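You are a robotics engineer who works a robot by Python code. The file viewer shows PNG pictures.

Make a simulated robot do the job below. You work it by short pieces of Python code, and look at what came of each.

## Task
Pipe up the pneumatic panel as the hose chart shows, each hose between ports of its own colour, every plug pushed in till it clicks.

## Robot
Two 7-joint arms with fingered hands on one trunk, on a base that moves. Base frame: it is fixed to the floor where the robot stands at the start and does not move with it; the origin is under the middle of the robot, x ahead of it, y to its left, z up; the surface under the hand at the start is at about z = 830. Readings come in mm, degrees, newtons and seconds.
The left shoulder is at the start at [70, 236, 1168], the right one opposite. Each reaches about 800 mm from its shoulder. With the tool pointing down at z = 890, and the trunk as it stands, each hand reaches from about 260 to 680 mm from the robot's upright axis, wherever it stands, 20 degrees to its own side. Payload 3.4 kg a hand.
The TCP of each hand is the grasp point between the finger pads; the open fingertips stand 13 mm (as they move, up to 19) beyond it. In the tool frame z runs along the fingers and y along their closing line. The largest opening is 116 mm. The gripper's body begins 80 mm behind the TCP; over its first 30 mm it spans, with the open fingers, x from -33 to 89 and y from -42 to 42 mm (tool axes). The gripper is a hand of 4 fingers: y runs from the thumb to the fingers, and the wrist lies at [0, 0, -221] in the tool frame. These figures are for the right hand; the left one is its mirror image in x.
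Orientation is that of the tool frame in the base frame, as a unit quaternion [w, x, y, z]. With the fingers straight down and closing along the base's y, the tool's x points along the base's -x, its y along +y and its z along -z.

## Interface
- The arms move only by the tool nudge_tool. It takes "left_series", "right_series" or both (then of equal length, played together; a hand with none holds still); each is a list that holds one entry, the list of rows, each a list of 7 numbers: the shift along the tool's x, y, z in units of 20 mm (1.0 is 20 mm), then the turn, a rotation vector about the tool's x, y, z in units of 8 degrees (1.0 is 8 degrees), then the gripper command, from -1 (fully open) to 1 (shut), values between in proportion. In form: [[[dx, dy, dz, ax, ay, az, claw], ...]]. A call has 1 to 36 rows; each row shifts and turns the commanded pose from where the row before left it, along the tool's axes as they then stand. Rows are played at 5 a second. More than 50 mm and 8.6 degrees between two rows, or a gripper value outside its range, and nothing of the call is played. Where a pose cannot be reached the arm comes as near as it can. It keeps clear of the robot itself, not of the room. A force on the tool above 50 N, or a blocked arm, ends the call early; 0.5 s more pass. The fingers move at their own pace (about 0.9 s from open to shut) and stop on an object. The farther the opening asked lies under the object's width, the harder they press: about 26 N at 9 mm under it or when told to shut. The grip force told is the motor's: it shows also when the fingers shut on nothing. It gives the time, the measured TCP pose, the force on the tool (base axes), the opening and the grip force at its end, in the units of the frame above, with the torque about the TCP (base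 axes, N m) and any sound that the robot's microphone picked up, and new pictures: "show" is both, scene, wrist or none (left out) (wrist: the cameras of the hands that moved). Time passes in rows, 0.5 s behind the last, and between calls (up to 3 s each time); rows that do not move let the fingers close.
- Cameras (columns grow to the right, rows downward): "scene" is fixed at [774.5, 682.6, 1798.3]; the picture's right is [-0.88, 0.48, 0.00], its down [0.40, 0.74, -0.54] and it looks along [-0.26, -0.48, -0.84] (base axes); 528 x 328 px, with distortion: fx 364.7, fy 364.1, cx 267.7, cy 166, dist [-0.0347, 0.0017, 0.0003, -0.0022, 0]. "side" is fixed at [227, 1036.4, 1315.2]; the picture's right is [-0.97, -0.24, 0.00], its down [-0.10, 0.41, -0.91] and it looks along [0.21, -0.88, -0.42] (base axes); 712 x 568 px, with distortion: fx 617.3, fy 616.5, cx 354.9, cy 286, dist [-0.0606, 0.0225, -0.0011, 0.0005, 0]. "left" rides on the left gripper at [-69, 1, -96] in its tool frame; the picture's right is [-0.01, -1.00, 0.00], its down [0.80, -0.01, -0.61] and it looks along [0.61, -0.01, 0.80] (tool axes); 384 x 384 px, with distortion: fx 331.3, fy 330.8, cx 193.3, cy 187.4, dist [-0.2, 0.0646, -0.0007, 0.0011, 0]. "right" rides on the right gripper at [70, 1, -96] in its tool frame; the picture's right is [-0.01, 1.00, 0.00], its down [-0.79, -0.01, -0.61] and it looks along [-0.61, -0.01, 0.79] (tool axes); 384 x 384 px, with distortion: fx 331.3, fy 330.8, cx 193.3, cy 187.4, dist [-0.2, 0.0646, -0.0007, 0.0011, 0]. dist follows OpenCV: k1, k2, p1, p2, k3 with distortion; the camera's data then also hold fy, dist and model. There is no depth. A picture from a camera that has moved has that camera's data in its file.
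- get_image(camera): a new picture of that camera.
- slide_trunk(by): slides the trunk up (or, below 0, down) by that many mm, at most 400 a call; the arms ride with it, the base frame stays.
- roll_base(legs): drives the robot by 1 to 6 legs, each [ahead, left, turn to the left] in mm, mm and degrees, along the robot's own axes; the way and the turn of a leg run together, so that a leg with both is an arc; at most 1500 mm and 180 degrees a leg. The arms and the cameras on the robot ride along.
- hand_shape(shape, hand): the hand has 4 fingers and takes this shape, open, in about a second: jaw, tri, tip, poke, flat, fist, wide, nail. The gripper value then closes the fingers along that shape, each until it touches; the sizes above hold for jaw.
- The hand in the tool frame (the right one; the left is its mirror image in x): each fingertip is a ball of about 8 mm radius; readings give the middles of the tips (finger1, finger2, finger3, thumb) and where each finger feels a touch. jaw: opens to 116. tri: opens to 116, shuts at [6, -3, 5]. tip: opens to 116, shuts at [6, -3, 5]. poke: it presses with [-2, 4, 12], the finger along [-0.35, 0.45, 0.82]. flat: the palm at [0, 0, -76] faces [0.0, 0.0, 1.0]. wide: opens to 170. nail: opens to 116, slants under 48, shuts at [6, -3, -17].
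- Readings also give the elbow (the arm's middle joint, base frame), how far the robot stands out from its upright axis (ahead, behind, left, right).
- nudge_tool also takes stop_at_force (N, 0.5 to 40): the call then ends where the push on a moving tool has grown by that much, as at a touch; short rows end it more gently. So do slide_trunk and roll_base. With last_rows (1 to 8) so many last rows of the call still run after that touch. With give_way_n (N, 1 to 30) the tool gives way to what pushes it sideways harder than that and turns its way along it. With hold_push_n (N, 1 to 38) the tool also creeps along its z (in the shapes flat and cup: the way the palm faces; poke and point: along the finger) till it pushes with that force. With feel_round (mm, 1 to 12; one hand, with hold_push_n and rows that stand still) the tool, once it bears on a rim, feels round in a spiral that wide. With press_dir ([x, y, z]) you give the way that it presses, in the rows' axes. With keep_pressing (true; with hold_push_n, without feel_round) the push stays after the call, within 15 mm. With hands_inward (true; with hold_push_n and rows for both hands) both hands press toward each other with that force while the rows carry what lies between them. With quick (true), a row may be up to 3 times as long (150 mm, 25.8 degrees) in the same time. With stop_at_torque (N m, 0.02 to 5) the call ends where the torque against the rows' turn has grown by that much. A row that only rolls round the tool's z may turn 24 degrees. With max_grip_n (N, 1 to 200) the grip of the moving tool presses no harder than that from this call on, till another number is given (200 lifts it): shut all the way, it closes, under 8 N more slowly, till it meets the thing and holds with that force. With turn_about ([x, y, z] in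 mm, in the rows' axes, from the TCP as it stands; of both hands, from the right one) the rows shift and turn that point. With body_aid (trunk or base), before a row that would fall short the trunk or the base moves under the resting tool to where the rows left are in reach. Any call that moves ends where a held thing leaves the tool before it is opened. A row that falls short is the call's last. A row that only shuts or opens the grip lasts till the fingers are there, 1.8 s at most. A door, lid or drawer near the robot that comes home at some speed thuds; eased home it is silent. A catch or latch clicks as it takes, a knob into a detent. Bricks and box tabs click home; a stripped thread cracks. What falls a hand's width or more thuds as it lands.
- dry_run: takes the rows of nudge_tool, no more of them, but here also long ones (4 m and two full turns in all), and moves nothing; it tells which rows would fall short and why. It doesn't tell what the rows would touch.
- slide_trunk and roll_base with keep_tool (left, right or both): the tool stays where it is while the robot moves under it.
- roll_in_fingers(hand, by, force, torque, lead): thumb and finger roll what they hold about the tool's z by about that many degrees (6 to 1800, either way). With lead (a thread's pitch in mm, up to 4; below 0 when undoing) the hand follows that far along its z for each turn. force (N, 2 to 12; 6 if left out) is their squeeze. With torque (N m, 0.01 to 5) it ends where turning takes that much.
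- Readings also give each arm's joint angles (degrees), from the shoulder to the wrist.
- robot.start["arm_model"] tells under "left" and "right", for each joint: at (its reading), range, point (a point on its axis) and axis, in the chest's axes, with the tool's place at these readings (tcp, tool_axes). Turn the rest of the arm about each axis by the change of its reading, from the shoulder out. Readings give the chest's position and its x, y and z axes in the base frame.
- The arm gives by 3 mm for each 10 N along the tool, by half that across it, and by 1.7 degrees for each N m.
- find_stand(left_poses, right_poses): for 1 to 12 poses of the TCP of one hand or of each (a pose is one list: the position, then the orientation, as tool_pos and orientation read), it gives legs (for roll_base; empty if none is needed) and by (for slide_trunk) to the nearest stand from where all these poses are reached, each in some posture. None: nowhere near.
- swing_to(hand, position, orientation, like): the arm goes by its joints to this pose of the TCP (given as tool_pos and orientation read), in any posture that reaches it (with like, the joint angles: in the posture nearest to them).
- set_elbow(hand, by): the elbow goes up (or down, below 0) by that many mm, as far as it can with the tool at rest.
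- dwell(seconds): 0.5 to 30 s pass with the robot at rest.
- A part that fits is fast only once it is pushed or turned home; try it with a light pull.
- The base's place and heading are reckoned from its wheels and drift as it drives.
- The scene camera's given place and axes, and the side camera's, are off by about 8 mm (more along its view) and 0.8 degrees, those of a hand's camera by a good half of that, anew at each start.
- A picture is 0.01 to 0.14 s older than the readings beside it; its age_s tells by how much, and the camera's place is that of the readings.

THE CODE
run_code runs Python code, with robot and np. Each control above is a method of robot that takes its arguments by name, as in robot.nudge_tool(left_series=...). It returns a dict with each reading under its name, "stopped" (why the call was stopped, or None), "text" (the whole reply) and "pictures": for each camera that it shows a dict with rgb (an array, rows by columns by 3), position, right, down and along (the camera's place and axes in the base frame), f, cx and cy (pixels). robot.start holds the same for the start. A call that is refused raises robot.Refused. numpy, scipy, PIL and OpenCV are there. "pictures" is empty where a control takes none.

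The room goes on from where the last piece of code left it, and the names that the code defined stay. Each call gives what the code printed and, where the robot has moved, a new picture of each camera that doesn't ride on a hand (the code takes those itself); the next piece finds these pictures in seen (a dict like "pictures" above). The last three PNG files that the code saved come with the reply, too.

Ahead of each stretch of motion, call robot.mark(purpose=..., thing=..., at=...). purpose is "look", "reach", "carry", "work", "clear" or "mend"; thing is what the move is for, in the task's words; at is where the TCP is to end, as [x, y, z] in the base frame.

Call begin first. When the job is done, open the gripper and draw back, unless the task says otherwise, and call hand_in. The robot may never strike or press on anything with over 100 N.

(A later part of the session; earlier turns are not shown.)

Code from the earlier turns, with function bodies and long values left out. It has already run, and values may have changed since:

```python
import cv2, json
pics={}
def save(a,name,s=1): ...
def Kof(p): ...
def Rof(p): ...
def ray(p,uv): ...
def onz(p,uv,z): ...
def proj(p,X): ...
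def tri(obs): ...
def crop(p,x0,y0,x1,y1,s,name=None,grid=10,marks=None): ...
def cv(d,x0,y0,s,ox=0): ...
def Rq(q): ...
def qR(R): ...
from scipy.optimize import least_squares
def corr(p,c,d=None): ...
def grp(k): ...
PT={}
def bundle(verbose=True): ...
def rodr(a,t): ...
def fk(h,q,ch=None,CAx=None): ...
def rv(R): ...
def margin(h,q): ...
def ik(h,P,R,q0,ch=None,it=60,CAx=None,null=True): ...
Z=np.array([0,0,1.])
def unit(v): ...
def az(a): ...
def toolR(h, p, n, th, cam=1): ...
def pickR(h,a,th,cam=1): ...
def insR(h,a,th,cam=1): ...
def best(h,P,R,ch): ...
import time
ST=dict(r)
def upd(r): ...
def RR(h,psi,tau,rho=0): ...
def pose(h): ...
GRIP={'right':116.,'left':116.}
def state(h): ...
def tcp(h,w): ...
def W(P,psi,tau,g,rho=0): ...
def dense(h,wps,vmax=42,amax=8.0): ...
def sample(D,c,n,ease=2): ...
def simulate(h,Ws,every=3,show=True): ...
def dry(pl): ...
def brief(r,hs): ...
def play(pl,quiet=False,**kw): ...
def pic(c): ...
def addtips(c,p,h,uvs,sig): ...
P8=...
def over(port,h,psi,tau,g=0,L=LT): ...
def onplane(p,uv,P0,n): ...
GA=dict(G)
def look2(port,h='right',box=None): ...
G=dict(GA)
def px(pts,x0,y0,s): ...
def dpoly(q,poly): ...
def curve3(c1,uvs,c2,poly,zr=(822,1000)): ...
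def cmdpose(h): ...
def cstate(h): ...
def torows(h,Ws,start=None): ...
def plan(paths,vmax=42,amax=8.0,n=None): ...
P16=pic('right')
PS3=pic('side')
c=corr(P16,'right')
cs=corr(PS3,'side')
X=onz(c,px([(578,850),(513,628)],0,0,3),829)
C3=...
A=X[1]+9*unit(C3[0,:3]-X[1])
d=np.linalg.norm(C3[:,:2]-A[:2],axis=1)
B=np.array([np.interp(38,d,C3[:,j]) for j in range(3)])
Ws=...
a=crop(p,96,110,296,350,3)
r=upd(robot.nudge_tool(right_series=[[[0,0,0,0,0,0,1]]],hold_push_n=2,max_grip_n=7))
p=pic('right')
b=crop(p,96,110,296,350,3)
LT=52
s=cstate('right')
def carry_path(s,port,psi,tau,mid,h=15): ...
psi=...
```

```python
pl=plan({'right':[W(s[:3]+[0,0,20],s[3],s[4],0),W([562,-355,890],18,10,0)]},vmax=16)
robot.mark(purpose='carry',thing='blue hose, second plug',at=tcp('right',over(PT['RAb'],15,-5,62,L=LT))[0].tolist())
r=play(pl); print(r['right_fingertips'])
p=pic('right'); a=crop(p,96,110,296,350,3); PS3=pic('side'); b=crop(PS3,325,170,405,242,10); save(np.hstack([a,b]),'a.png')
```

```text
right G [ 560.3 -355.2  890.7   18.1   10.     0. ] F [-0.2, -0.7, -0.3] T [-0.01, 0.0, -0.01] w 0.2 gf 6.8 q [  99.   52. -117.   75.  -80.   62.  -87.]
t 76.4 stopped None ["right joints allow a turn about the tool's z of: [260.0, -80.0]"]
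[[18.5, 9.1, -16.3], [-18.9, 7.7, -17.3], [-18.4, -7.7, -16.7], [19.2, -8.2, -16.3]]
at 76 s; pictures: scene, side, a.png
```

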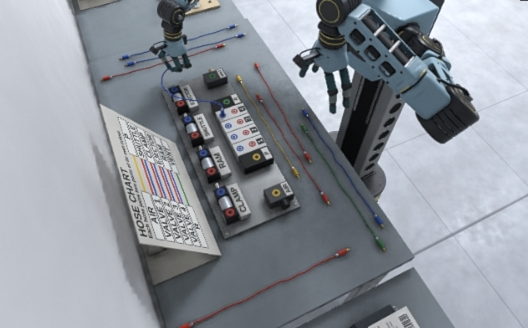

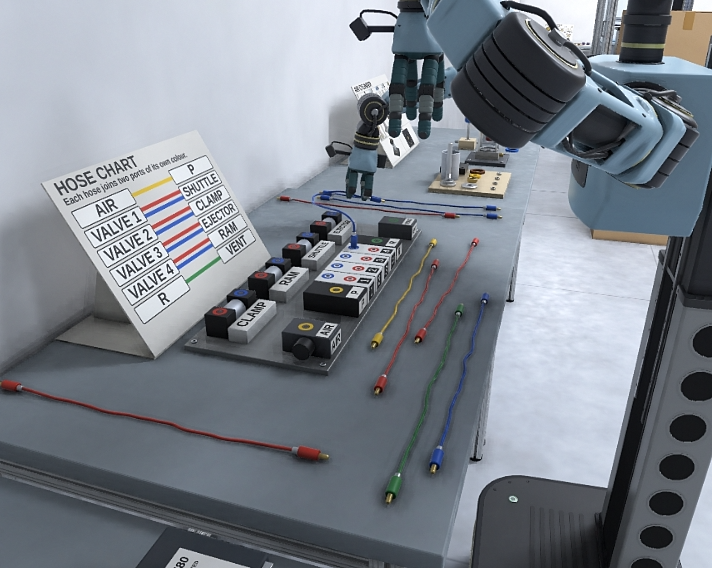

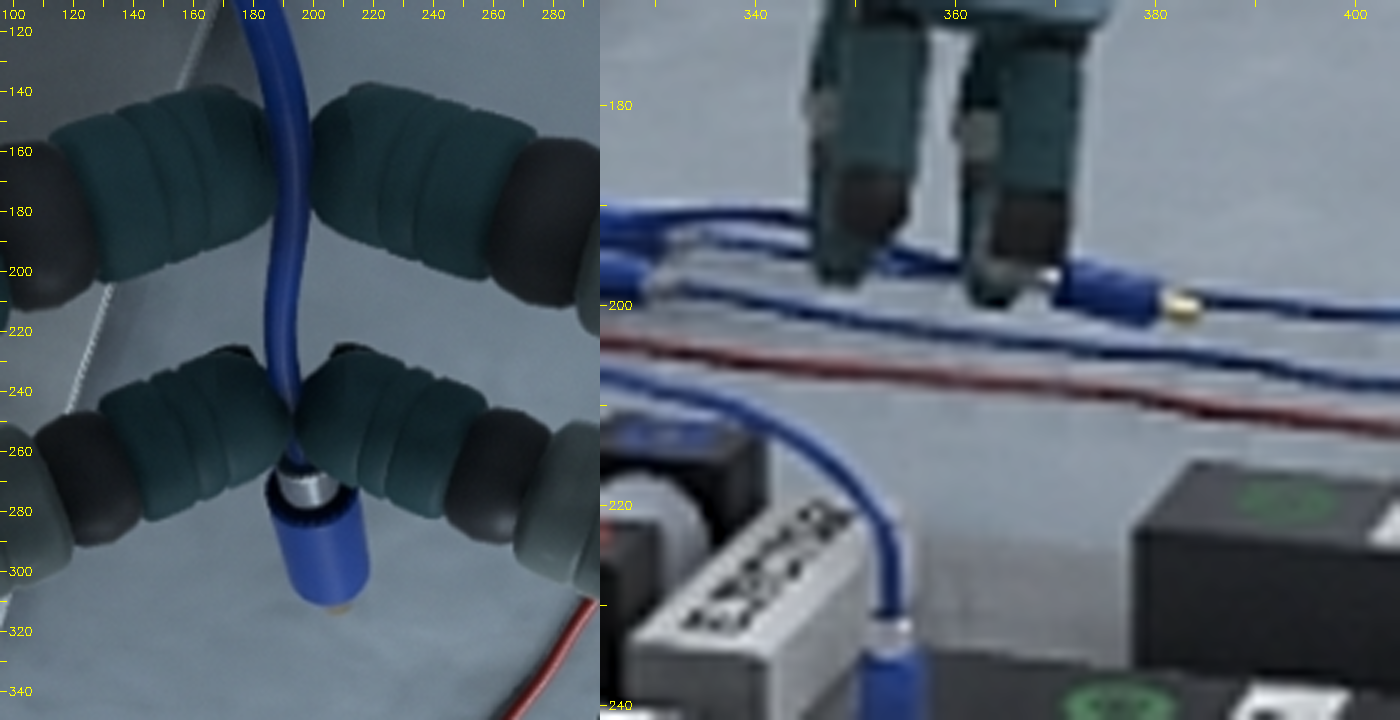

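```python
e=over(PT['RAb'],16,-5,62,L=LT); e[:3]-=4*az(-5)
pl=plan({'right':[W([580,-290,955],12,22,0),W([620,-150,1000],4,42,0),W(e[:3]+[-5,-12,30],-5,58,0),e]},vmax=34)
t=dry(pl); print(len(pl['right']),t[:100])
def look3(port,h='right',s1=3,name='a.png'):
    p=pic(h); a=crop(p,110,200,280,380,4,marks=proj(corr(p,h),[PT[port]])); ps=pic('side'); u,v=proj(corr(ps,'side'),PT[port]).round().astype(int)
    b=crop(ps,u-35,v-55,u+35,v+17,10,marks=[proj(corr(ps,'side'),PT[port])]); save(np.hstack([a,b]),name); return p,ps
if t.startswith('every'):
    r=play(pl); print(r['right_fingertips'])
    PH,PS3=look3('RAb'); crop(PH,0,0,384,384,2,'b.png')
```

```text
15 every row is in reach
right fingertips at the last pose, as now bent (base frame): [[674.0, 19.0, 96
right G [655.6  28.3 931.9  -5.1  62.2  -0.2] F [-0.6, 0.0, 0.7] T [0.02, -0.04, -0.01] w 0.2 gf 7.0 q [  93.   -2. -119.   68. -145.   63.   16.]
t 80.7 stopped None ["right joints allow a turn about the tool's z of: [170.0, -200.0]"]
[[18.5, 9.1, -16.3], [-18.9, 7.7, -17.3], [-18.6, -7.1, -16.7], [19.2, -8.2, -16.3]]
at 81 s; pictures: scene, side, a.png, b.png
```

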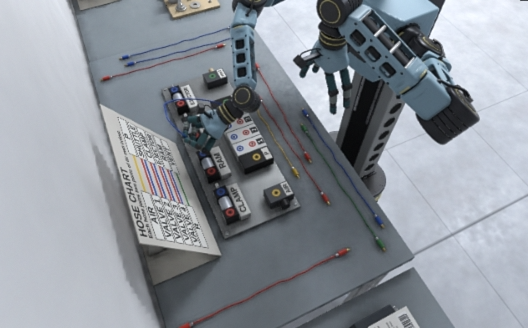

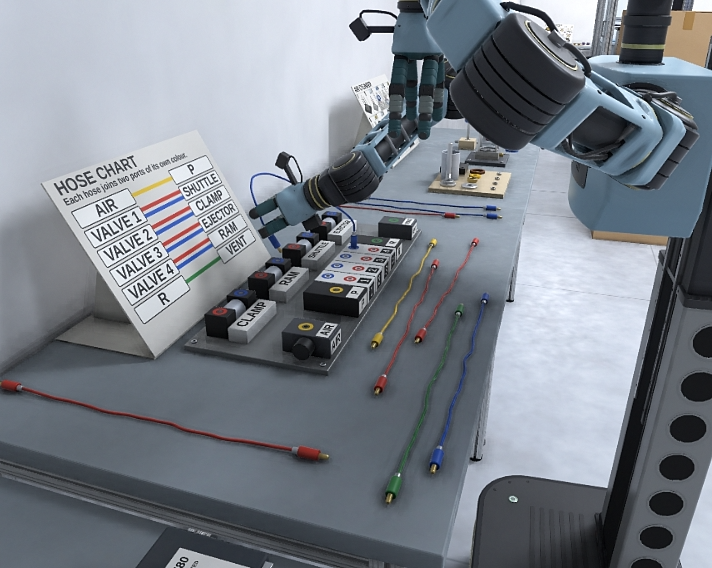

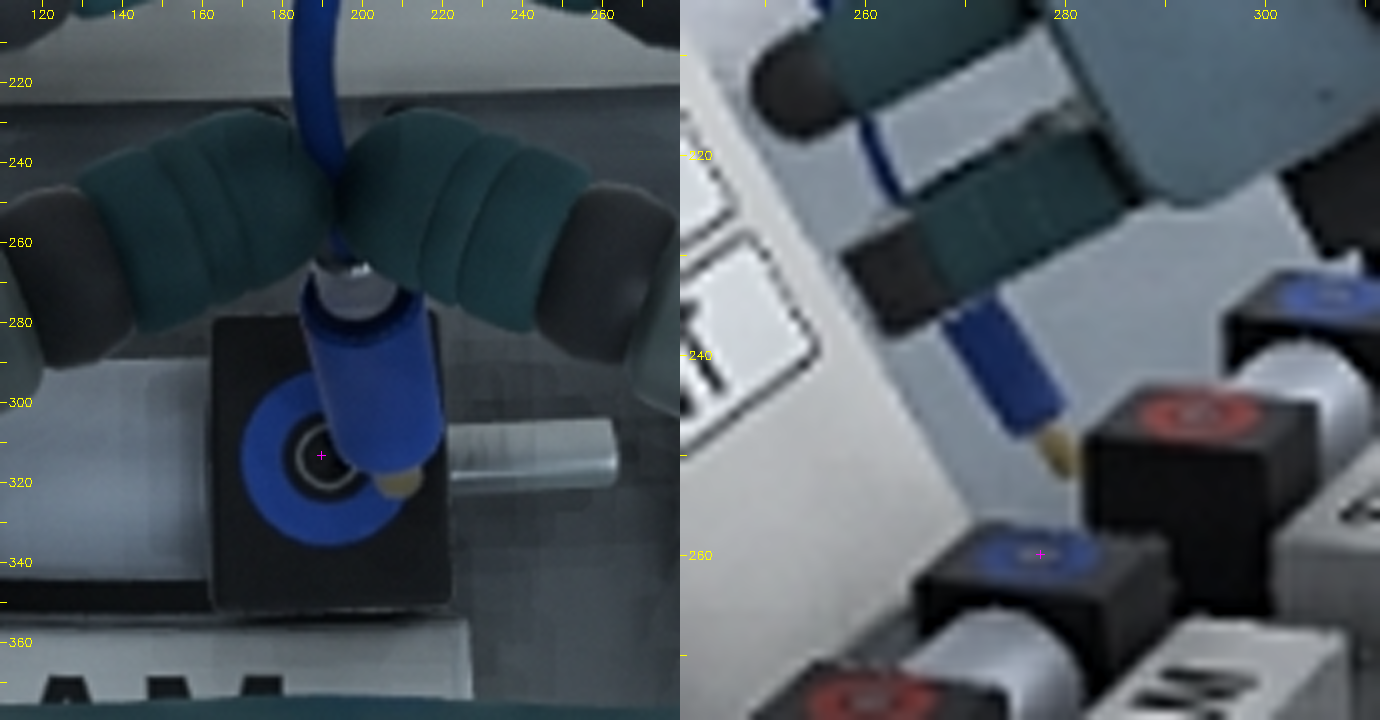

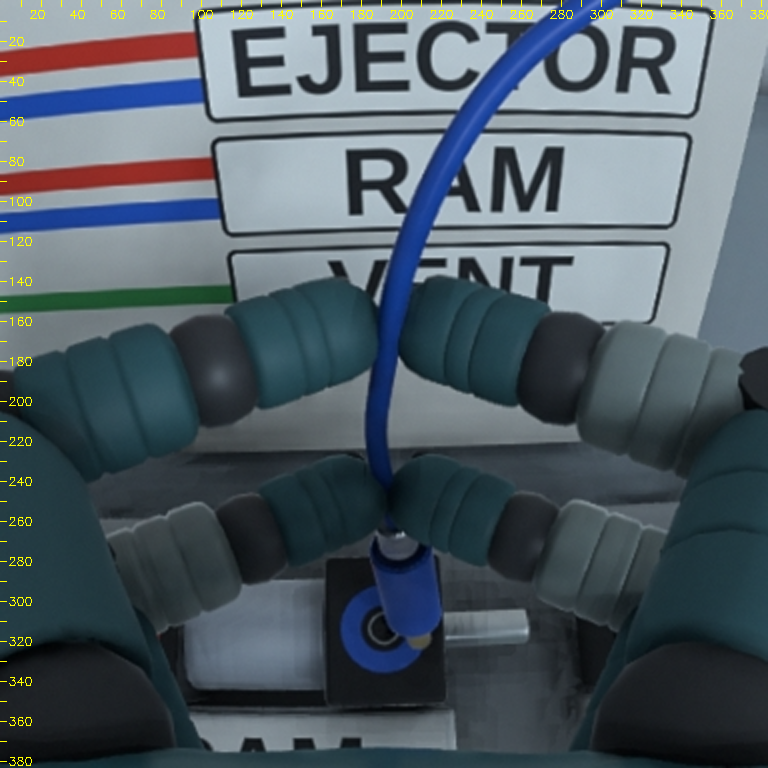

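```python
def rel3(port,views):
    # views: (cam, pic, hole_px, [px...]); pixel offsets are taken against the hole in each view
    out=[]
    for i in range(len(views[0][3])):
        obs=[]
        for cam,p,hole,pts in views:
            c=corr(p,cam); d=np.zeros(2) if hole is None else proj(c,PT[port])-np.array(hole)
            obs.append((c,np.array(pts[i])+d))
        X,res=tri(obs); out.append(X); print(X-PT[port],res)
    return np.array(out)
X=rel3('RAb',[('right',PH,(191.5,314),[(209,318.5),(206.2,305),(199.7,275)]),('side',PS3,(277.3,260),[(279.8,250.8),(277,246.3),(270,235)])])
P,R=pose('right'); print((X-P)@R); d=unit(X[0]-X[2]); print(d.round(3).tolist(),np.degrees(np.arccos(-d[2])),np.linalg.norm(np.diff(X,axis=0),axis=1))
```

```text
[-3.3 -8.1 15.9] [array([-0.5, -1. ]), array([ 0.3, -0. ])]
[ 2.1 -7.3 24.8] [array([0., 0.]), array([-0., -0.])]
[13.3 -4.8 47.1] [array([-0.6, -1.4]), array([0.3, 0. ])]
[[-70.2   7.2 -16.5]
 [-59.8   5.9 -15.9]
 [-35.    2.5 -16.7]]
[-0.468, -0.093, -0.879] 28.465556656642583 [10.4 25.1]
at 81 s; pictures: none, as the robot has not moved
```

```python
G['right']=np.array([-70.2,7.2,-16.5])
s=state('right'); sc_=cstate('right'); print(s,sc_)
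tgt=s[:3]+(PT['RAb']+[0,0,6]-X[0])
pl=plan({'right':[W(tgt,-5,68,0)]},vmax=6,amax=3)
robot.mark(purpose='carry',thing='blue hose, second plug',at=tcp('right',pl['right'][-1])[0].tolist())
r=play(pl); print(tgt)
PH,PS3=look3('RAb')
```

```text
[632.1  23.  886.1  -5.1  62.2  -0.2   0. ] [632.6  24.1 887.3  -5.1  62.2  -0.2   0. ]
right G [634.9  30.3 875.3  -4.9  68.1   0.3] F [0.5, 0.4, -0.1] T [0.03, 0.01, -0.01] w 0.2 gf 7.3 q [  92.   -5. -123.   67. -152.   65.   24.]
t 82.4 stopped None ["right joints allow a turn about the tool's z of: [160.0, -210.0]"]
[635.4  31.2 876.2]
at 82 s; pictures: scene, side, a.png
```

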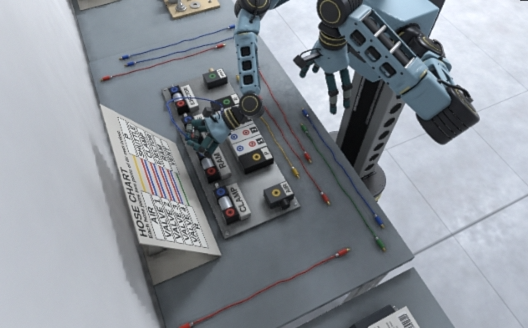

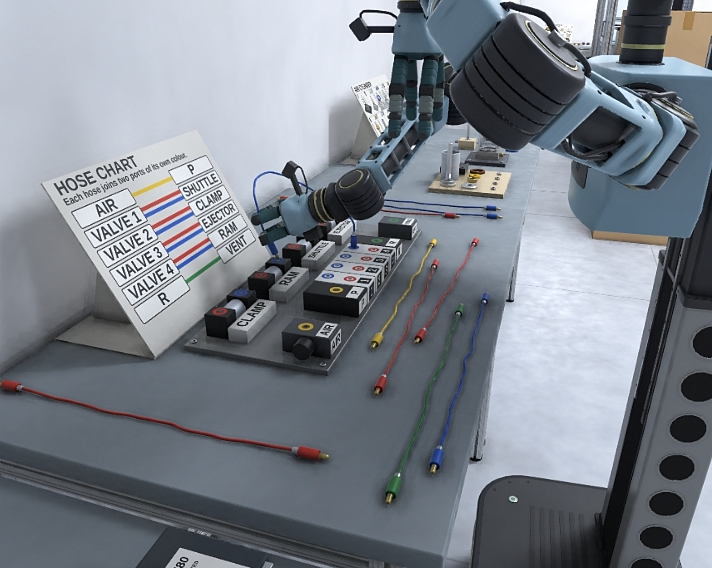

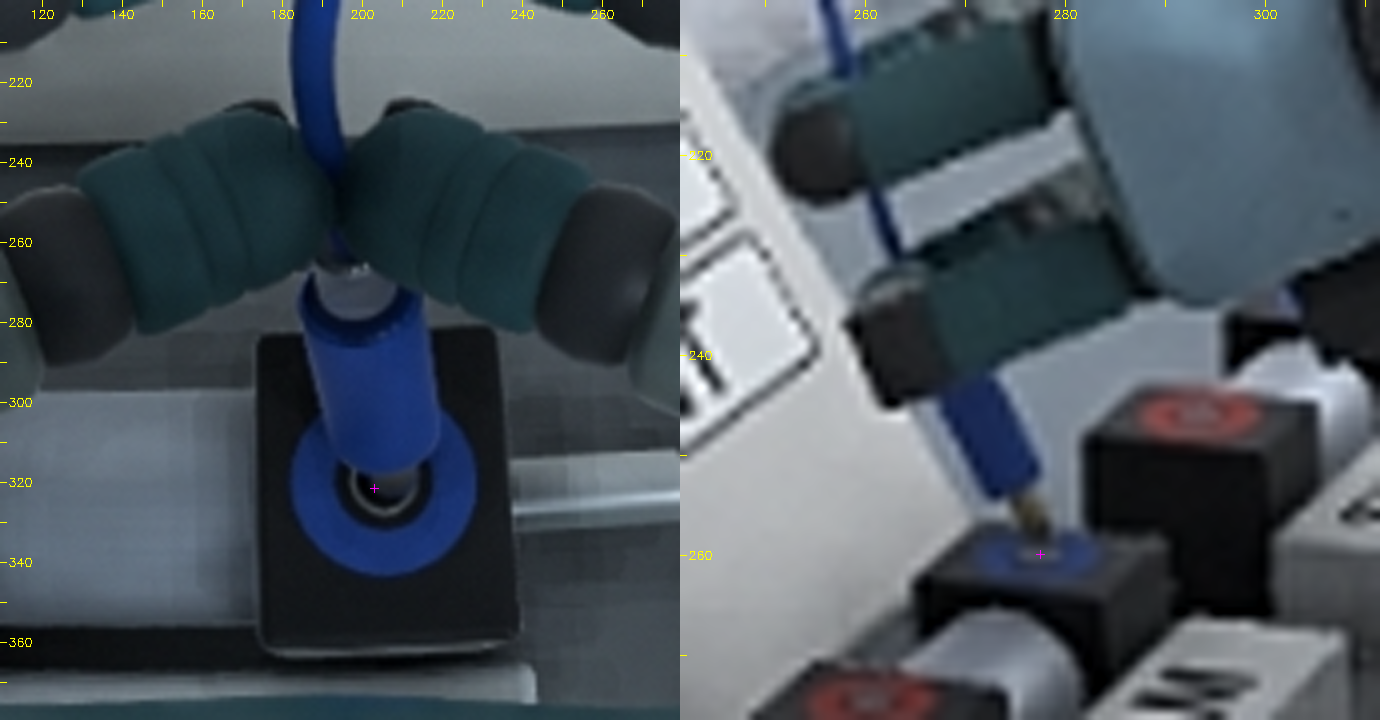

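```python
sc_=cstate('right'); P,R=pose('right'); p0=sc_[:3]+1.5*az(85)-0.3*az(-5)
J=R@np.array([42.6,-5.7,-0.2]); hz=np.array([J[0],J[1],0])
Ws=np.array([W(p0-f*hz+[0,0,-d],sc_[3],sc_[4],0) for f,d in [(0,0.5),(0,2.5),(0,4.5),(0,6),(0.1,6.8),(0.3,7),(0.55,7.2),(0.8,7.6),(1,8.5)]])
robot.mark(purpose='work',thing='blue hose plug into RAM',at=tcp('right',Ws[-1])[0].tolist())
r=play({'right':Ws},stop_at_force=10,max_grip_n=12); print(r['right_fingertips'],cmdpose('right')[0]-pose('right')[0])
PH,PS3=look3('RAb')
```

```text
right G [619.6  30.1 868.9  -4.9  67.9  -0.3] F [0.3, -0.6, 5.1] T [0.0, 0.12, -0.05] w 0.2 gf 11.2 q [  92.   -4. -123.   71. -153.   68.   25.]
t 85.2 stopped None ["right joints allow a turn about the tool's z of: [150.0, -210.0]"]
[[18.5, 9.1, -16.3], [-19.1, 6.6, -16.7], [-18.6, -7.1, -16.7], [19.2, -8.2, -16.3]] [-0.8 -1.7 -1.4]
at 85 s; pictures: scene, side, a.png
```

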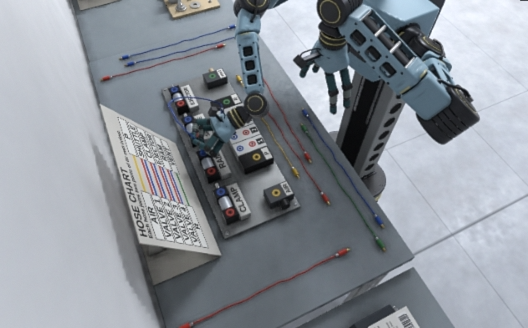

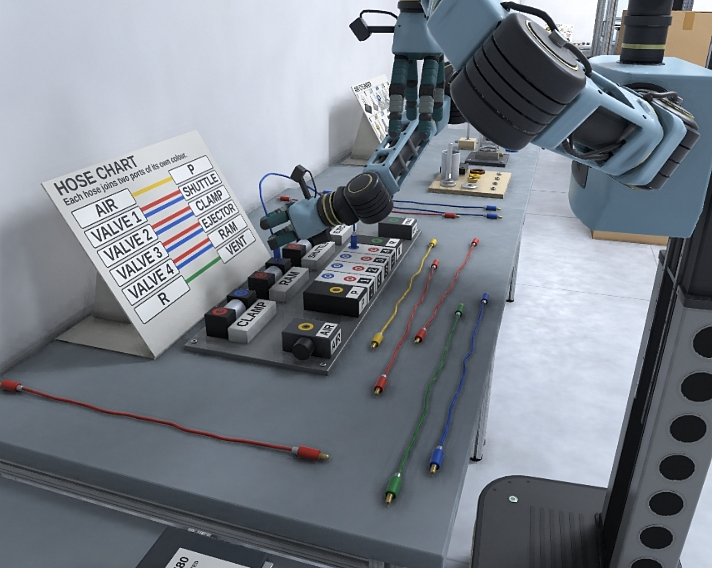

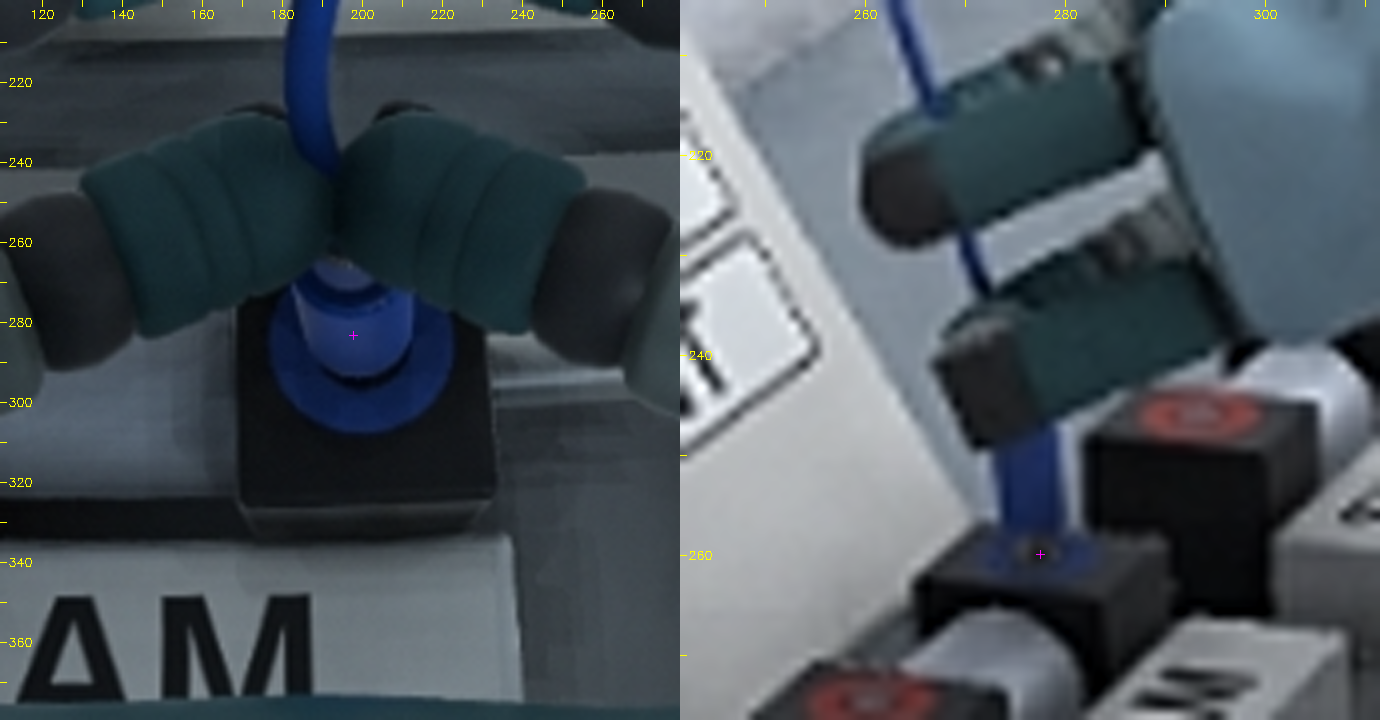

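```python
sc_=cstate('right'); p0=sc_[:3]-2*az(-5)
Ws=np.array([W(p0+[0,0,-d],sc_[3],sc_[4],0) for d in (2,4.5,7,9.5,12)])
r=play({'right':Ws},stop_at_force=16); print(r['right_fingertips'],cmdpose('right')[0]-pose('right')[0])
PH,PS3=look3('RAb')
```

```text
right G [616.9  28.  861.6  -5.2  68.    0.1] F [1.4, -0.2, 13.4] T [0.05, 0.28, 0.0] w 0.2 gf 12.1 q [  91.   -4. -124.   71. -154.   68.   26.]
t 86.7 stopped None ['right_touch: [-, [-22.6, 4.6, -15.1], -, -]', "right joints allow a turn about the tool's z of: [150.0, -210.0]", 'heard: snap']
[[18.5, 9.1, -16.3], [-19.1, 6.6, -16.7], [-18.6, -7.1, -16.7], [19.2, -8.2, -16.3]] [-0.2  0.7 -6.2]
at 87 s; pictures: scene, side, a.png
```

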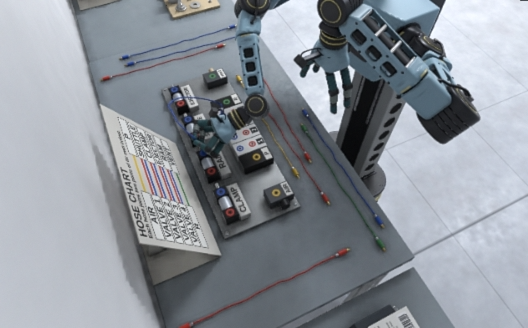

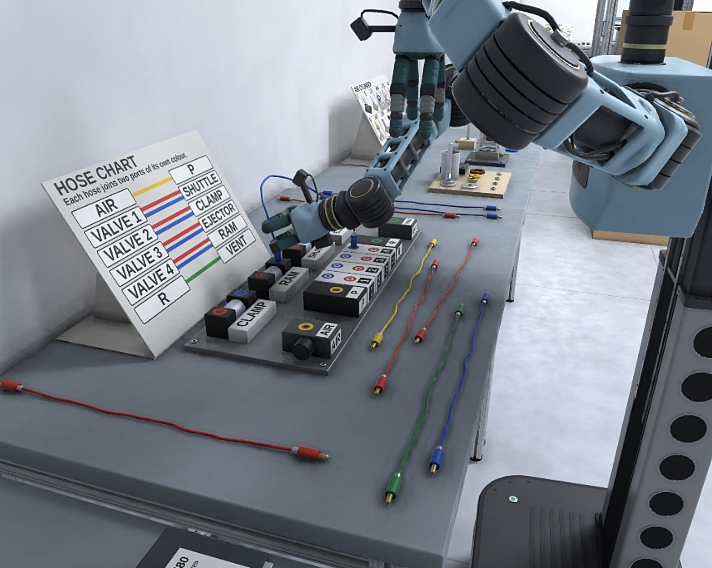

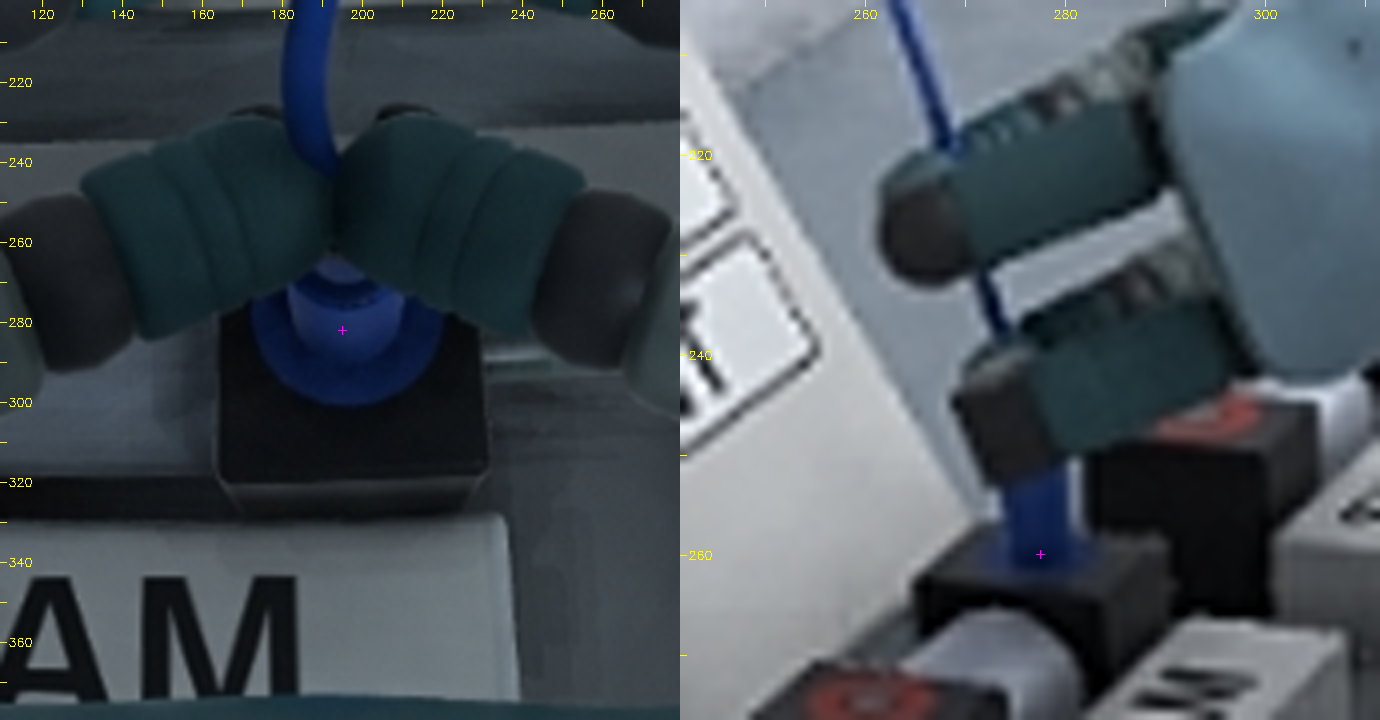

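```python
def pull(h,extra=2.6):
    Pc,R=cmdpose(h); d=pose(h)[0][2]-Pc[2]+extra; up=R.T@Z
    r=upd(robot.nudge_tool(**{h+'_series':[[[*(up*d*f/20),0,0,0,1] for f in (.6,.4)]]})); print('pull',h,r[h+'_ft_force'],[l for l in r['text'].split('\n') if l.startswith('heard')]); return r
r=pull('right'); PH,PS3=look3('RAb')
G=dict(GA)
robot.mark(purpose='reach',thing='front blue hose',at=ST['left_tool_pos'])
r=upd(robot.hand_shape(shape='nail',hand='left')); print(r['left_fingertips']); GRIP['left']=116
for k in PT:
    if '_' in k: print(k,PT[k])
```

```text
pull right [-1.0, -1.0, -1.1] []
[[-18.7, 65.7, 5.5], [18.8, 66.0, 5.0], [18.8, -65.6, 4.5], [-18.3, -66.0, 5.0]]
B1_L [275.5 463.7 828.9]
B1_R [248.    8.5 828.9]
B2_F [ 714.  -376.8  828.9]
B2_N [ 261.9 -358.   828.8]
B3_F [ 709.7 -519.   828.9]
B3_N [ 259.3 -475.4  828.9]
B4_F [ 716.9 -565.   828.8]
B4_N [ 264.6 -544.1  828.9]
G_L [315.7 521.5 828.9]
G_R [287.5  67.6 828.9]
R1_L [372.7 326.3 828.9]
R1_R [ 356.2 -128.3  829. ]
R2_L [340.  173.  828.9]
R2_R [ 287.2 -277.6  829. ]
R3_F [873.8 467.5 828.9]
R3_N [423.9 491.5 828.8]
R4_F [ 813.7 -484.8  828.9]
R4_N [ 362.5 -454.1  828.8]
Y_L [404.5 205.3 828.9]
Y_R [ 377.4 -248.5  829. ]
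B2_N2 [ 252.3 -359.1  828.9]
at 89 s; pictures: scene, side, a.png
```

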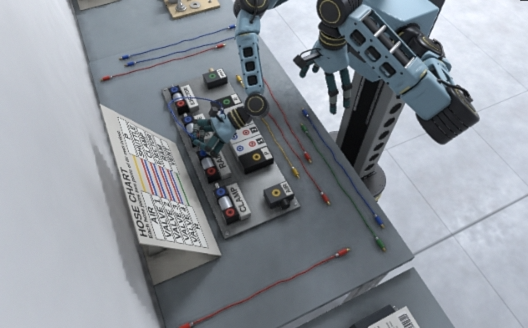

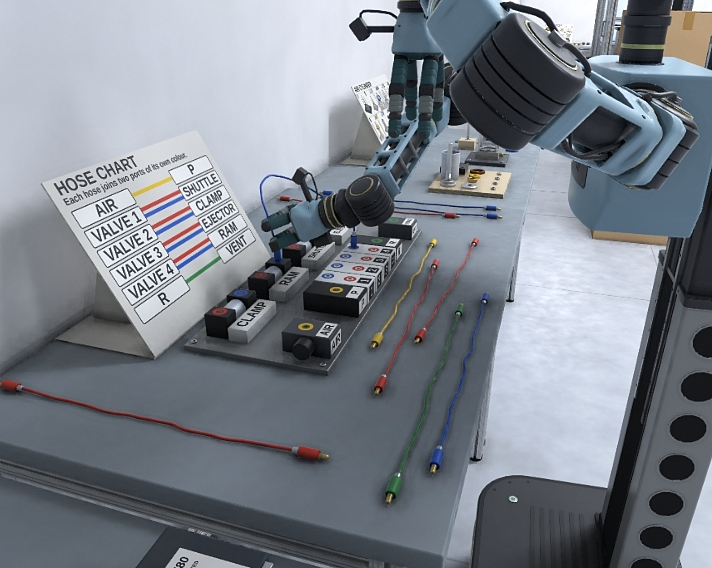

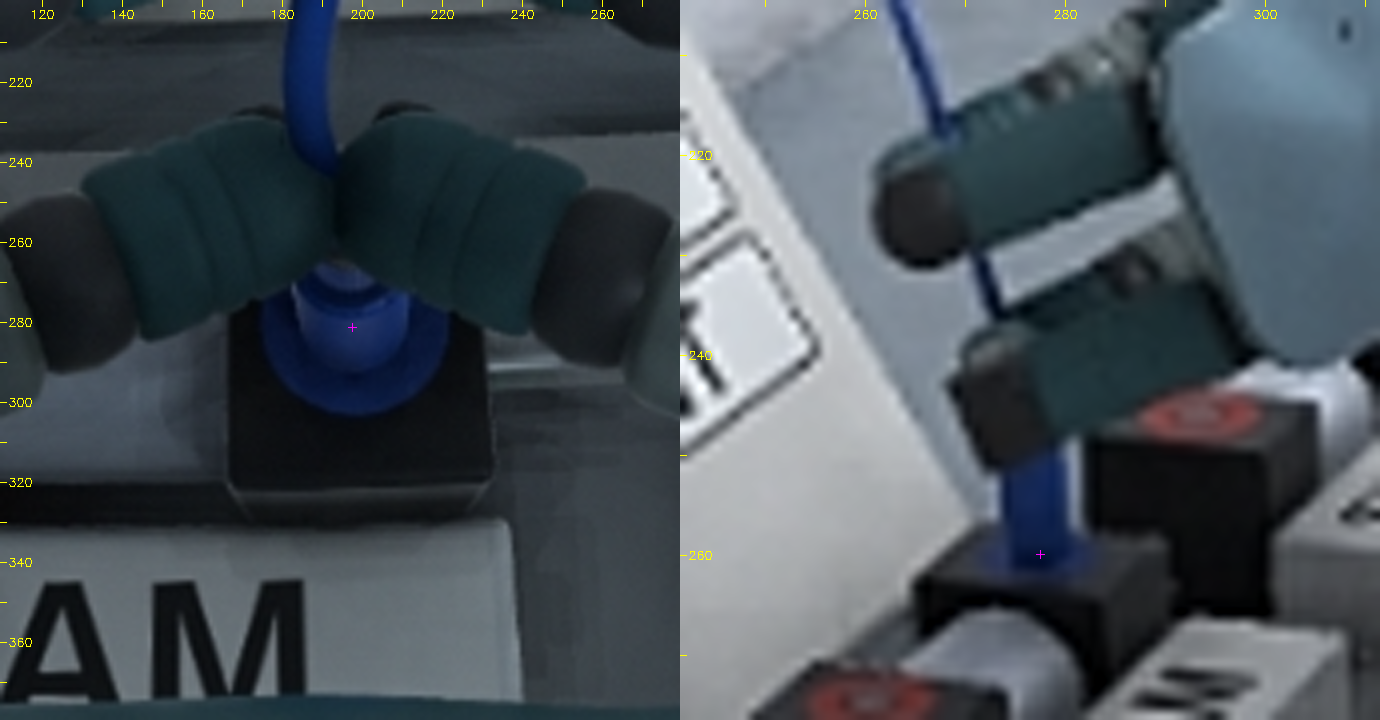

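```python
from scipy.optimize import minimize
from scipy.ndimage import map_coordinates
def cmask(rgb,col):
    a=cv2.GaussianBlur(rgb.astype(np.float32),(0,0),0.6); R_,G_,B_=a[...,0],a[...,1],a[...,2]; s=a.sum(-1)+12
    if col=='b': v=(np.minimum(B_-R_,(B_-G_)*1.3)/s-0.11)/0.10
    if col=='r': v=((R_-np.maximum(G_,B_))/s-0.05)/0.14
    if col=='y': v=((np.minimum(R_,G_*1.15)-B_)/s-0.06)/0.14
    if col=='g': v=(np.minimum(G_-R_,(G_-B_)*1.6+4)/s-0.04)/0.06
    return np.clip(v,0,1)
def basis(d):
    a=unit(np.cross(d,[0.3,0.2,1] if abs(d[2])<.8 else [1,0.1,0])); return a,np.cross(d,a)
TH=np.linspace(0,2*np.pi,28,endpoint=False)
def hull(c,C,d,s0,s1,rad):
    a,b=basis(d); ring=rad*(np.outer(np.cos(TH),a)+np.outer(np.sin(TH),b))
    uv=proj(c,np.vstack([C+d*s0+ring,C+d*s1+ring])); return uv[cv2.convexHull(uv.astype(np.float32),returnPoints=False)[:,0]]
def cover(H,U,soft=1.2):
    e=np.roll(H,-1,0)-H; n=np.c_[e[:,1],-e[:,0]]; n/=np.linalg.norm(n,axis=1)[:,None]+1e-9
    if ((H.mean(0)-H)*n).sum()>0: n=-n
    sd=(U@n.T-(H*n).sum(1)).max(1); return np.clip(0.5-sd/soft,0,1)
ZP0=828.9
def fitlying(c,col,C0,a0,z=ZP0):
    M=cmask(c['rgb'],col); uv=proj(c,[C0[0],C0[1],z]); sc=c['f']/np.linalg.norm(np.array([C0[0],C0[1],z])-c['position']); rad=int(32*sc)+3
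    u0,u1=max(0,int(uv[0])-rad),min(M.shape[1],int(uv[0])+rad); v0,v1=max(0,int(uv[1])-rad),min(M.shape[0],int(uv[1])+rad)
    U=np.stack(np.meshgrid(np.arange(u0,u1),np.arange(v0,v1)),-1).reshape(-1,2).astype(float); m=M[v0:v1,u0:u1].ravel()
    def f(x,soft):
        C=np.array([x[0],x[1],z]); d=az(x[2]*3); b=cover(hull(c,C,d,-13,13,6.5),U,soft); fe=cover(hull(c,C,d,-20.5,-13,4),U,soft); ho=cover(hull(c,C,d,-45,-20.5,3),U,soft)
        w=np.clip(1-fe-ho,0,1); return (b-m)*w
    x=np.array([C0[0],C0[1],a0/3])
    for soft in (8*sc,3*sc,1.5): x=least_squares(f,x,args=(max(soft,1.5),),diff_step=None,x_scale=1,jac='2-point',max_nfev=25).x
    return np.array([x[0],x[1],z]),x[2]*3,M
def hosepts(c,M,C,a,ss=(30,40,50,60,68),zs=None):
    d=az(a); pts=[]; last=C-d*21; dirn=-d
    for i,s in enumerate(ss):
        z=(ZP0-min(3.5,max(0,s-22)*0.07)) if zs is None else zs[i]
        q=last+dirn*(s-(ss[i-1] if i else 21)); q[2]=z; n=np.cross(Z,dirn); t=np.arange(-8,8.01,.25)
        uv=proj(c,q+np.outer(t,n)); w=map_coordinates(M,[uv[:,1],uv[:,0]],order=1)*np.exp(-(t/7)**2)
        if w.sum()>2: q=q+n*(w@t/w.sum())
        dirn=unit((unit((q-last)*[1,1,0])+dirn)); last=q; pts.append(q)
    return np.array(pts)
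def drawplug(img,c,C,d,x0,y0,s):
    for s0,s1,rad in ((-13,13,6.5),(-20.5,-13,4),(13,25.5,3)):
        cv2.polylines(img,[np.round((hull(c,C,d,s0,s1,rad)-[x0,y0]+.5)*s).astype(np.int32)],True,(255,255,255),1)
def lying(p,cam,col,C0,a0,show=None):
    c=corr(p,cam); C,a,M=fitlying(c,col,C0,a0); hp=hosepts(c,M,C,a); A=hp[0]; psi=np.degrees(np.arctan2(*(hp[-1]-hp[0])[1::-1]))
    img=None
    if show:
        u,v=proj(c,hp[0]).astype(int); x0=int(np.clip(u-75,0,p['rgb'].shape[1]-150)); y0=int(np.clip(v-100,0,p['rgb'].shape[0]-190))
        img=crop(p,x0,y0,x0+150,y0+190,show,grid=0,marks=proj(c,hp)); drawplug(img,c,C,az(a),x0,y0,show)
    return dict(C=C,a=a,A=A,psi=psi,hp=hp,img=img)
t0=time.time()
o1=lying(P8,'right','b',[255,-355],205,3); o2=lying(P16,'right','b',[525,-383],195,3); o3=lying(pics['left'],'left','b',PT['B1_R'],-94,3)
for o in (o1,o2,o3): print(o['C'],o['a'],o['A'],o['psi'])
print(time.time()-t0); save(np.hstack([o1['img'],o2['img'],o3['img']]),'a.png')
LY={}
for k,a0 in [('B1_L',86),('B1_R',-94),('G_L',86),('G_R',-94),('R1_L',88),('R1_R',-92),('R2_L',84),('R2_R',-96),('Y_L',86),('Y_R',-94),('R3_N',177),('B3_N',174),('B4_N',177),('R4_N',176)]:
    out=[]
    for cam in ('side','scene','left'):
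        c=corr(pics[cam],cam); uv=proj(c,PT[k])
        if cam=='left' and k not in('B1_L','B1_R','G_R','R2_L','R1_L'): continue
        o=lying(pics[cam],cam,k[0].lower(),PT[k],a0); out.append((cam,o['C'][:2].round(1).tolist(),round(o['a']),o['A'][:2].round(1).tolist(),round(o['psi'])))
        if cam=='side': LY[k]=o
    print(k,out)
```

```text
[ 253.5 -357.1  828.9] 199.92560743845246 [ 281.8 -347.3  828.3] 13.794978880425342
[ 527.5 -384.8  828.9] 199.46378324263367 [ 555.6 -374.4  828.3] 36.64913334750147
[248.3  10.9 828.9] -93.99261094129535 [250.2  40.9 828.3] 86.71459362557401
3.7220306396484375
B1_L [('side', [274.7, 457.4], 86, [273.1, 427.5], -93), ('scene', [276.8, 461.9], 86, [274.8, 432.0], -94), ('left', [276.5, 461.2], 87, [274.5, 431.2], -94)]
B1_R [('side', [247.7, 14.5], -93, [249.3, 44.4], 86), ('scene', [249.4, 13.7], -97, [250.8, 43.8], 86), ('left', [248.3, 10.9], -94, [250.2, 40.9], 87)]
G_L [('side', [314.8, 517.3], 86, [313.3, 487.4], -94), ('scene', [316.8, 520.9], 88, [315.0, 491.0], -93)]
G_R [('side', [287.5, 73.2], -94, [289.6, 103.2], 86), ('scene', [288.5, 72.0], -95, [291.3, 101.9], 86), ('left', [288.1, 68.9], -94, [290.3, 98.8], 86)]
R1_L [('side', [371.6, 323.4], 87, [370.7, 293.4], -92), ('scene', [373.6, 325.8], 88, [372.6, 295.8], -93), ('left', [372.7, 325.9], 88, [371.7, 295.9], -92)]
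R1_R [('side', [356.2, -121.4], -90, [357.1, -91.4], 86), ('scene', [358.0, -123.9], -96, [361.3, -94.1], 91)]
R2_L [('side', [338.7, 169.5], 83, [335.0, 139.7], -98), ('scene', [340.8, 171.9], 81, [337.0, 142.1], -95), ('left', [340.3, 173.4], 84, [336.9, 143.5], -98)]
R2_R [('side', [287.0, -271.1], -95, [290.6, -241.3], 83), ('scene', [288.4, -274.5], -101, [294.3, -245.1], 79)]
Y_L [('side', [403.6, 204.2], 86, [401.6, 174.2], -94), ('scene', [405.5, 205.5], 85, [403.0, 175.6], -95)]
Y_R [('side', [377.2, -241.5], -92, [379.1, -211.5], 86), ('scene', [380.5, -243.2], -107, [389.4, -214.5], 73)]
R3_N [('side', [424.6, 492.5], 177, [454.6, 490.8], -4), ('scene', [425.2, 491.5], 177, [455.2, 489.8], -5)]
B3_N [('side', [260.2, -472.6], 181, [290.2, -472.7], -9), ('scene', [261.5, -470.9], 177, [291.4, -472.4], -3)]
B4_N [('side', [265.7, -540.9], 181, [295.7, -540.1], 2), ('scene', [270.2, -535.2], 224, [292.0, -514.6], 44)]
R4_N [('side', [362.2, -450.0], 185, [392.1, -447.6], 5), ('scene', [361.1, -450.6], 159, [389.1, -461.2], -21)]
at 89 s; pictures: a.png
```

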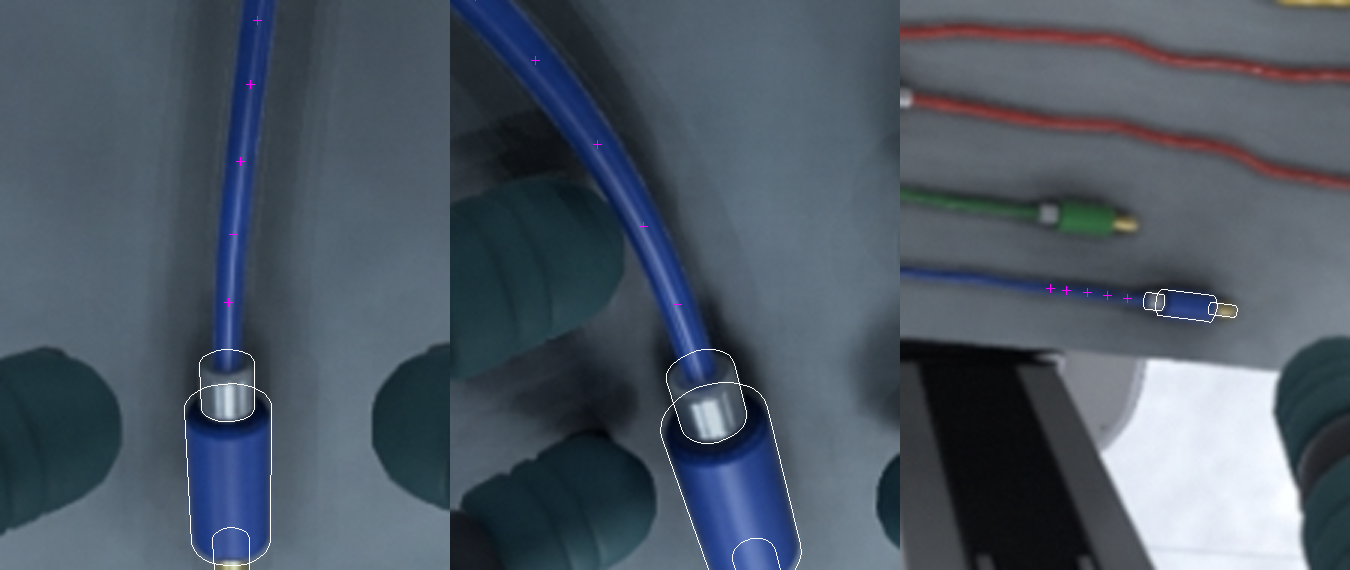

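```python
BL,FL,PL=12.2,19.2,24.5
def fitlying(c,col,C0,a0,z=ZP0):
    M=cmask(c['rgb'],col); uv=proj(c,[C0[0],C0[1],z]); sc=c['f']/np.linalg.norm(np.array([C0[0],C0[1],z])-c['position']); rad=int(32*sc)+3
    u0,u1=max(0,int(uv[0])-rad),min(M.shape[1],int(uv[0])+rad); v0,v1=max(0,int(uv[1])-rad),min(M.shape[0],int(uv[1])+rad)
    U=np.stack(np.meshgrid(np.arange(u0,u1),np.arange(v0,v1)),-1).reshape(-1,2).astype(float); m=M[v0:v1,u0:u1].ravel()
    def f(x,soft):
        C=np.array([x[0],x[1],z]); d=az(x[2]*3); b=cover(hull(c,C,d,-BL,BL,6.5),U,soft); fe=cover(hull(c,C,d,-FL,-BL,4),U,soft); ho=cover(hull(c,C,d,-45,-FL,2),U,soft)
        return np.maximum(b*(1-fe),ho*(1-fe))-m
    x=np.array([C0[0],C0[1],a0/3])
    for soft in (8*sc,3*sc,1.5): x=least_squares(f,x,args=(max(soft,1.5),),max_nfev=25).x
    return np.array([x[0],x[1],z]),x[2]*3,M
def drawplug(img,c,C,d,x0,y0,s):
    for s0,s1,rad in ((-BL,BL,6.5),(-FL,-BL,4),(BL,PL,3)):
        cv2.polylines(img,[np.round((hull(c,C,d,s0,s1,rad)-[x0,y0]+.5)*s).astype(np.int32)],True,(255,255,255),1)
hosepts.__defaults__=((28,38,48,58,66),None)
def release_wps(h,back=45,up=30):
    s=cstate(h); return [W(s[:3]-4*az(s[3])+[0,0,1],s[3],s[4],22),W(s[:3]-back*az(s[3])+up*Z,s[3],s[4]-4,24)]
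def with_release(pl,hs):
    out={}
    for h,Ws in pl.items():
        s=cstate(h)
        if h in hs: s[6]=22; Ws=Ws.copy(); Ws[:3,6]=np.maximum(Ws[:3,6],22)
        out[h]=np.vstack([s,s,Ws])
    return out
def drylong(paths):
    # chains of waypoints, sampled coarsely, both hands together
    pl=plan(paths,n=36); return robot.dry_run(**{h+'_series':[torows(h,Ws)] for h,Ws in pl.items()})['text']
pr=release_wps('right')+[W([470,30,1020],20,35,22),W([300,38,930],72,6,18),W([250,41,872],86,0,18)]
plft=[W([330,330,1060],-45,0,50),W([274.5,431,872],-94,0,18)]
pl=plan({'right':pr,'left':plft}); print(len(pl['right'])); simulate('right',pl['right']); simulate('left',pl['left'],every=5); print(dry(pl))
```

```text
18
0 [618.  36. 922.  -5.  67.   0.  23.] [  95.   -4. -124.   76. -151.   70.   27.] 0.0 [ 342. -194. 1172.]
3 [531.  34. 990.   3.  51.   0.  23.] [ 106.   10. -111.  101. -131.   72.   12.] 0.0 [ 336. -257. 1233.]
6 [ 472.   30. 1020.   19.   35.    0.   22.] [ 108.   20. -102.  109. -110.   68.  -14.] 0.0 [ 326. -301. 1243.]
9 [ 406.   32. 1004.   38.   23.    0.   20.] [105.  21. -98. 113. -96.  69. -34.] 0.0 [ 328. -308. 1232.]
12 [343.  35. 963.  59.  12.   0.  18.] [101.  17. -99. 115. -91.  71. -50.] 0.0 [ 336. -287. 1214.]
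15 [274.  39. 903.  79.   3.   0.  18.] [  96.    6. -104.  116.  -92.   73.  -60.] 0.0 [ 345. -238. 1185.]
17 [250.  41. 872.  86.  -0.   0.  18.] [  90.    2. -107.  115.  -97.   75.  -62.] 0.0 [ 345. -218. 1160.]
0 [ 335.  216. 1183.   -3.   -0.   -0.  111.] [127.  58. -89. 115. -57. 110. -30.] 0.0 [ 206.  453. 1268.]
5 [ 333.  296. 1104.  -31.   -0.   -0.   65.] [ 129.   76. -103.  125.  -68.  105.  -70.] 0.0 [ 146.  496. 1219.]
10 [ 322.  363. 1009.  -60.    0.    0.   37.] [ 106.   94.  -96.  132.  -84.   99. -111.] 0.0 [  79.  511. 1165.]
15 [284. 421. 897. -88.   0.   0.  20.] [  76.  109.  -92.  134.  -98.   76. -152.] 0.0 [   9.  504. 1179.]
17 [274. 431. 872. -94.   0.   0.  18.] [  66.  111.  -90.  133. -100.   68. -160.] 0.0 [   7.  502. 1193.]
every row is in reach
left fingertips at the last pose, as now bent (base frame): [[338.0, 389.0, 850.0], [341.0, 427.0, 850.0], [209.0, 436.0, 850.0], [206.0, 398.0, 850.0]]
right fingertips at the last pose, as now bent (base frame): [[262.0, 79.0, 871.0], [257.0, 41.0, 872.0], [243.0, 42.0, 872.0], [245.0, 80.0, 871.0]]
at 89 s; pictures: scene, side
```

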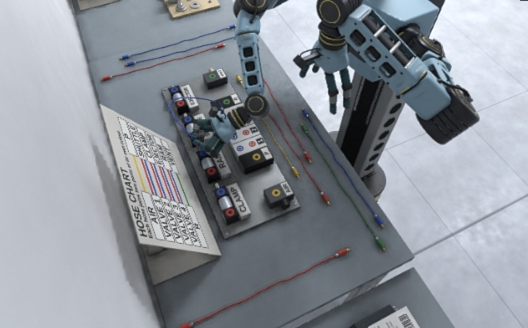

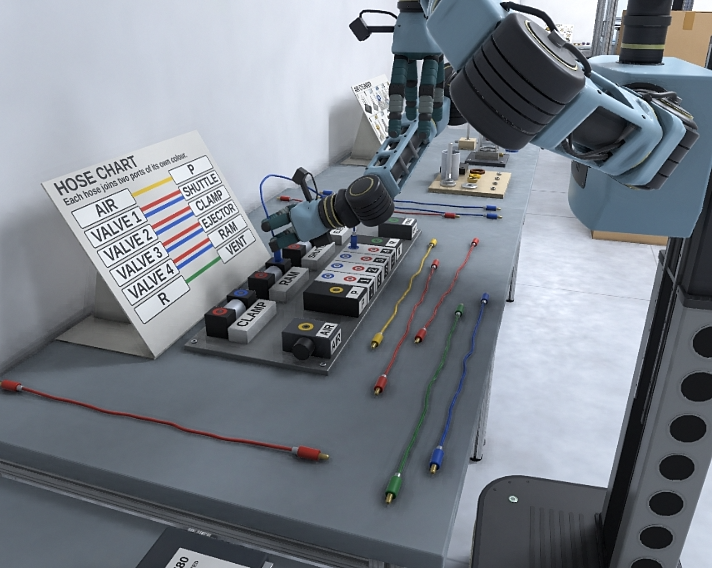

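```python
pl=with_release(pl,['right'])
robot.mark(purpose='reach',thing='front blue hose, both ends',at=tcp('right',pl['right'][-1])[0].tolist())
r=play(pl)
PR=pic('right'); PLf=pic('left')
oR=lying(PR,'right','b',PT['B1_R'],-94,3); oL=lying(PLf,'left','b',PT['B1_L'],86,3)
for o in (oR,oL): print(o['C'],o['a'],o['A'],o['psi'])
save(np.hstack([oL['img'],oR['img']]),'a.png'); save(np.hstack([crop(PLf,0,0,384,384,2,marks=proj(corr(PLf,'left'),[pose('left')[0]+pose('left')[1]@[x,0,-17.5] for x in (19,-19)])),crop(PR,0,0,384,384,2,marks=proj(corr(PR,'right'),[pose('right')[0]+pose('right')[1]@[x,0,-17.5] for x in (19,-19)]))]),'b.png')
print(r['left_fingertips'],r['right_fingertips'])
```

```text
right G [252.1  41.5 870.9  85.9   0.2   0. ] F [-0.2, -0.3, 1.0] T [0.0, 0.02, 0.03] w 19.0 gf 0.0 q [  97.    0. -111.  115.  -93.   68.  -62.]
left G [276.1 430.1 871.3 -93.9   0.2   0. ] F [-0.1, 0.1, -0.1] T [-0.04, 0.01, 0.03] w 18.2 gf 0.0 q [  88.  112. -108.  134. -104.   75. -160.]
t 94.6 stopped None ["left joints allow a turn about the tool's z of: [10.0, -330.0]", "right joints allow a turn about the tool's z of: [230.0, -110.0]"]
[247.7  14.5 828.9] -93.57389865921984 [249.5  42.4 828.5] 87.05456871964893
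[278.1 463.5 828.9] 86.70591095768339 [276.5 435.6 828.5] -94.02994847768855
[[-18.6, 16.9, -16.3], [18.2, 17.1, -18.4], [18.2, -16.9, -16.9], [-19.1, -16.5, -17.4]] [[19.4, 18.0, -18.2], [-18.6, 18.3, -17.9], [-19.2, -16.9, -17.2], [18.8, -17.4, -17.5]]
at 95 s; pictures: scene, side, a.png, b.png
```

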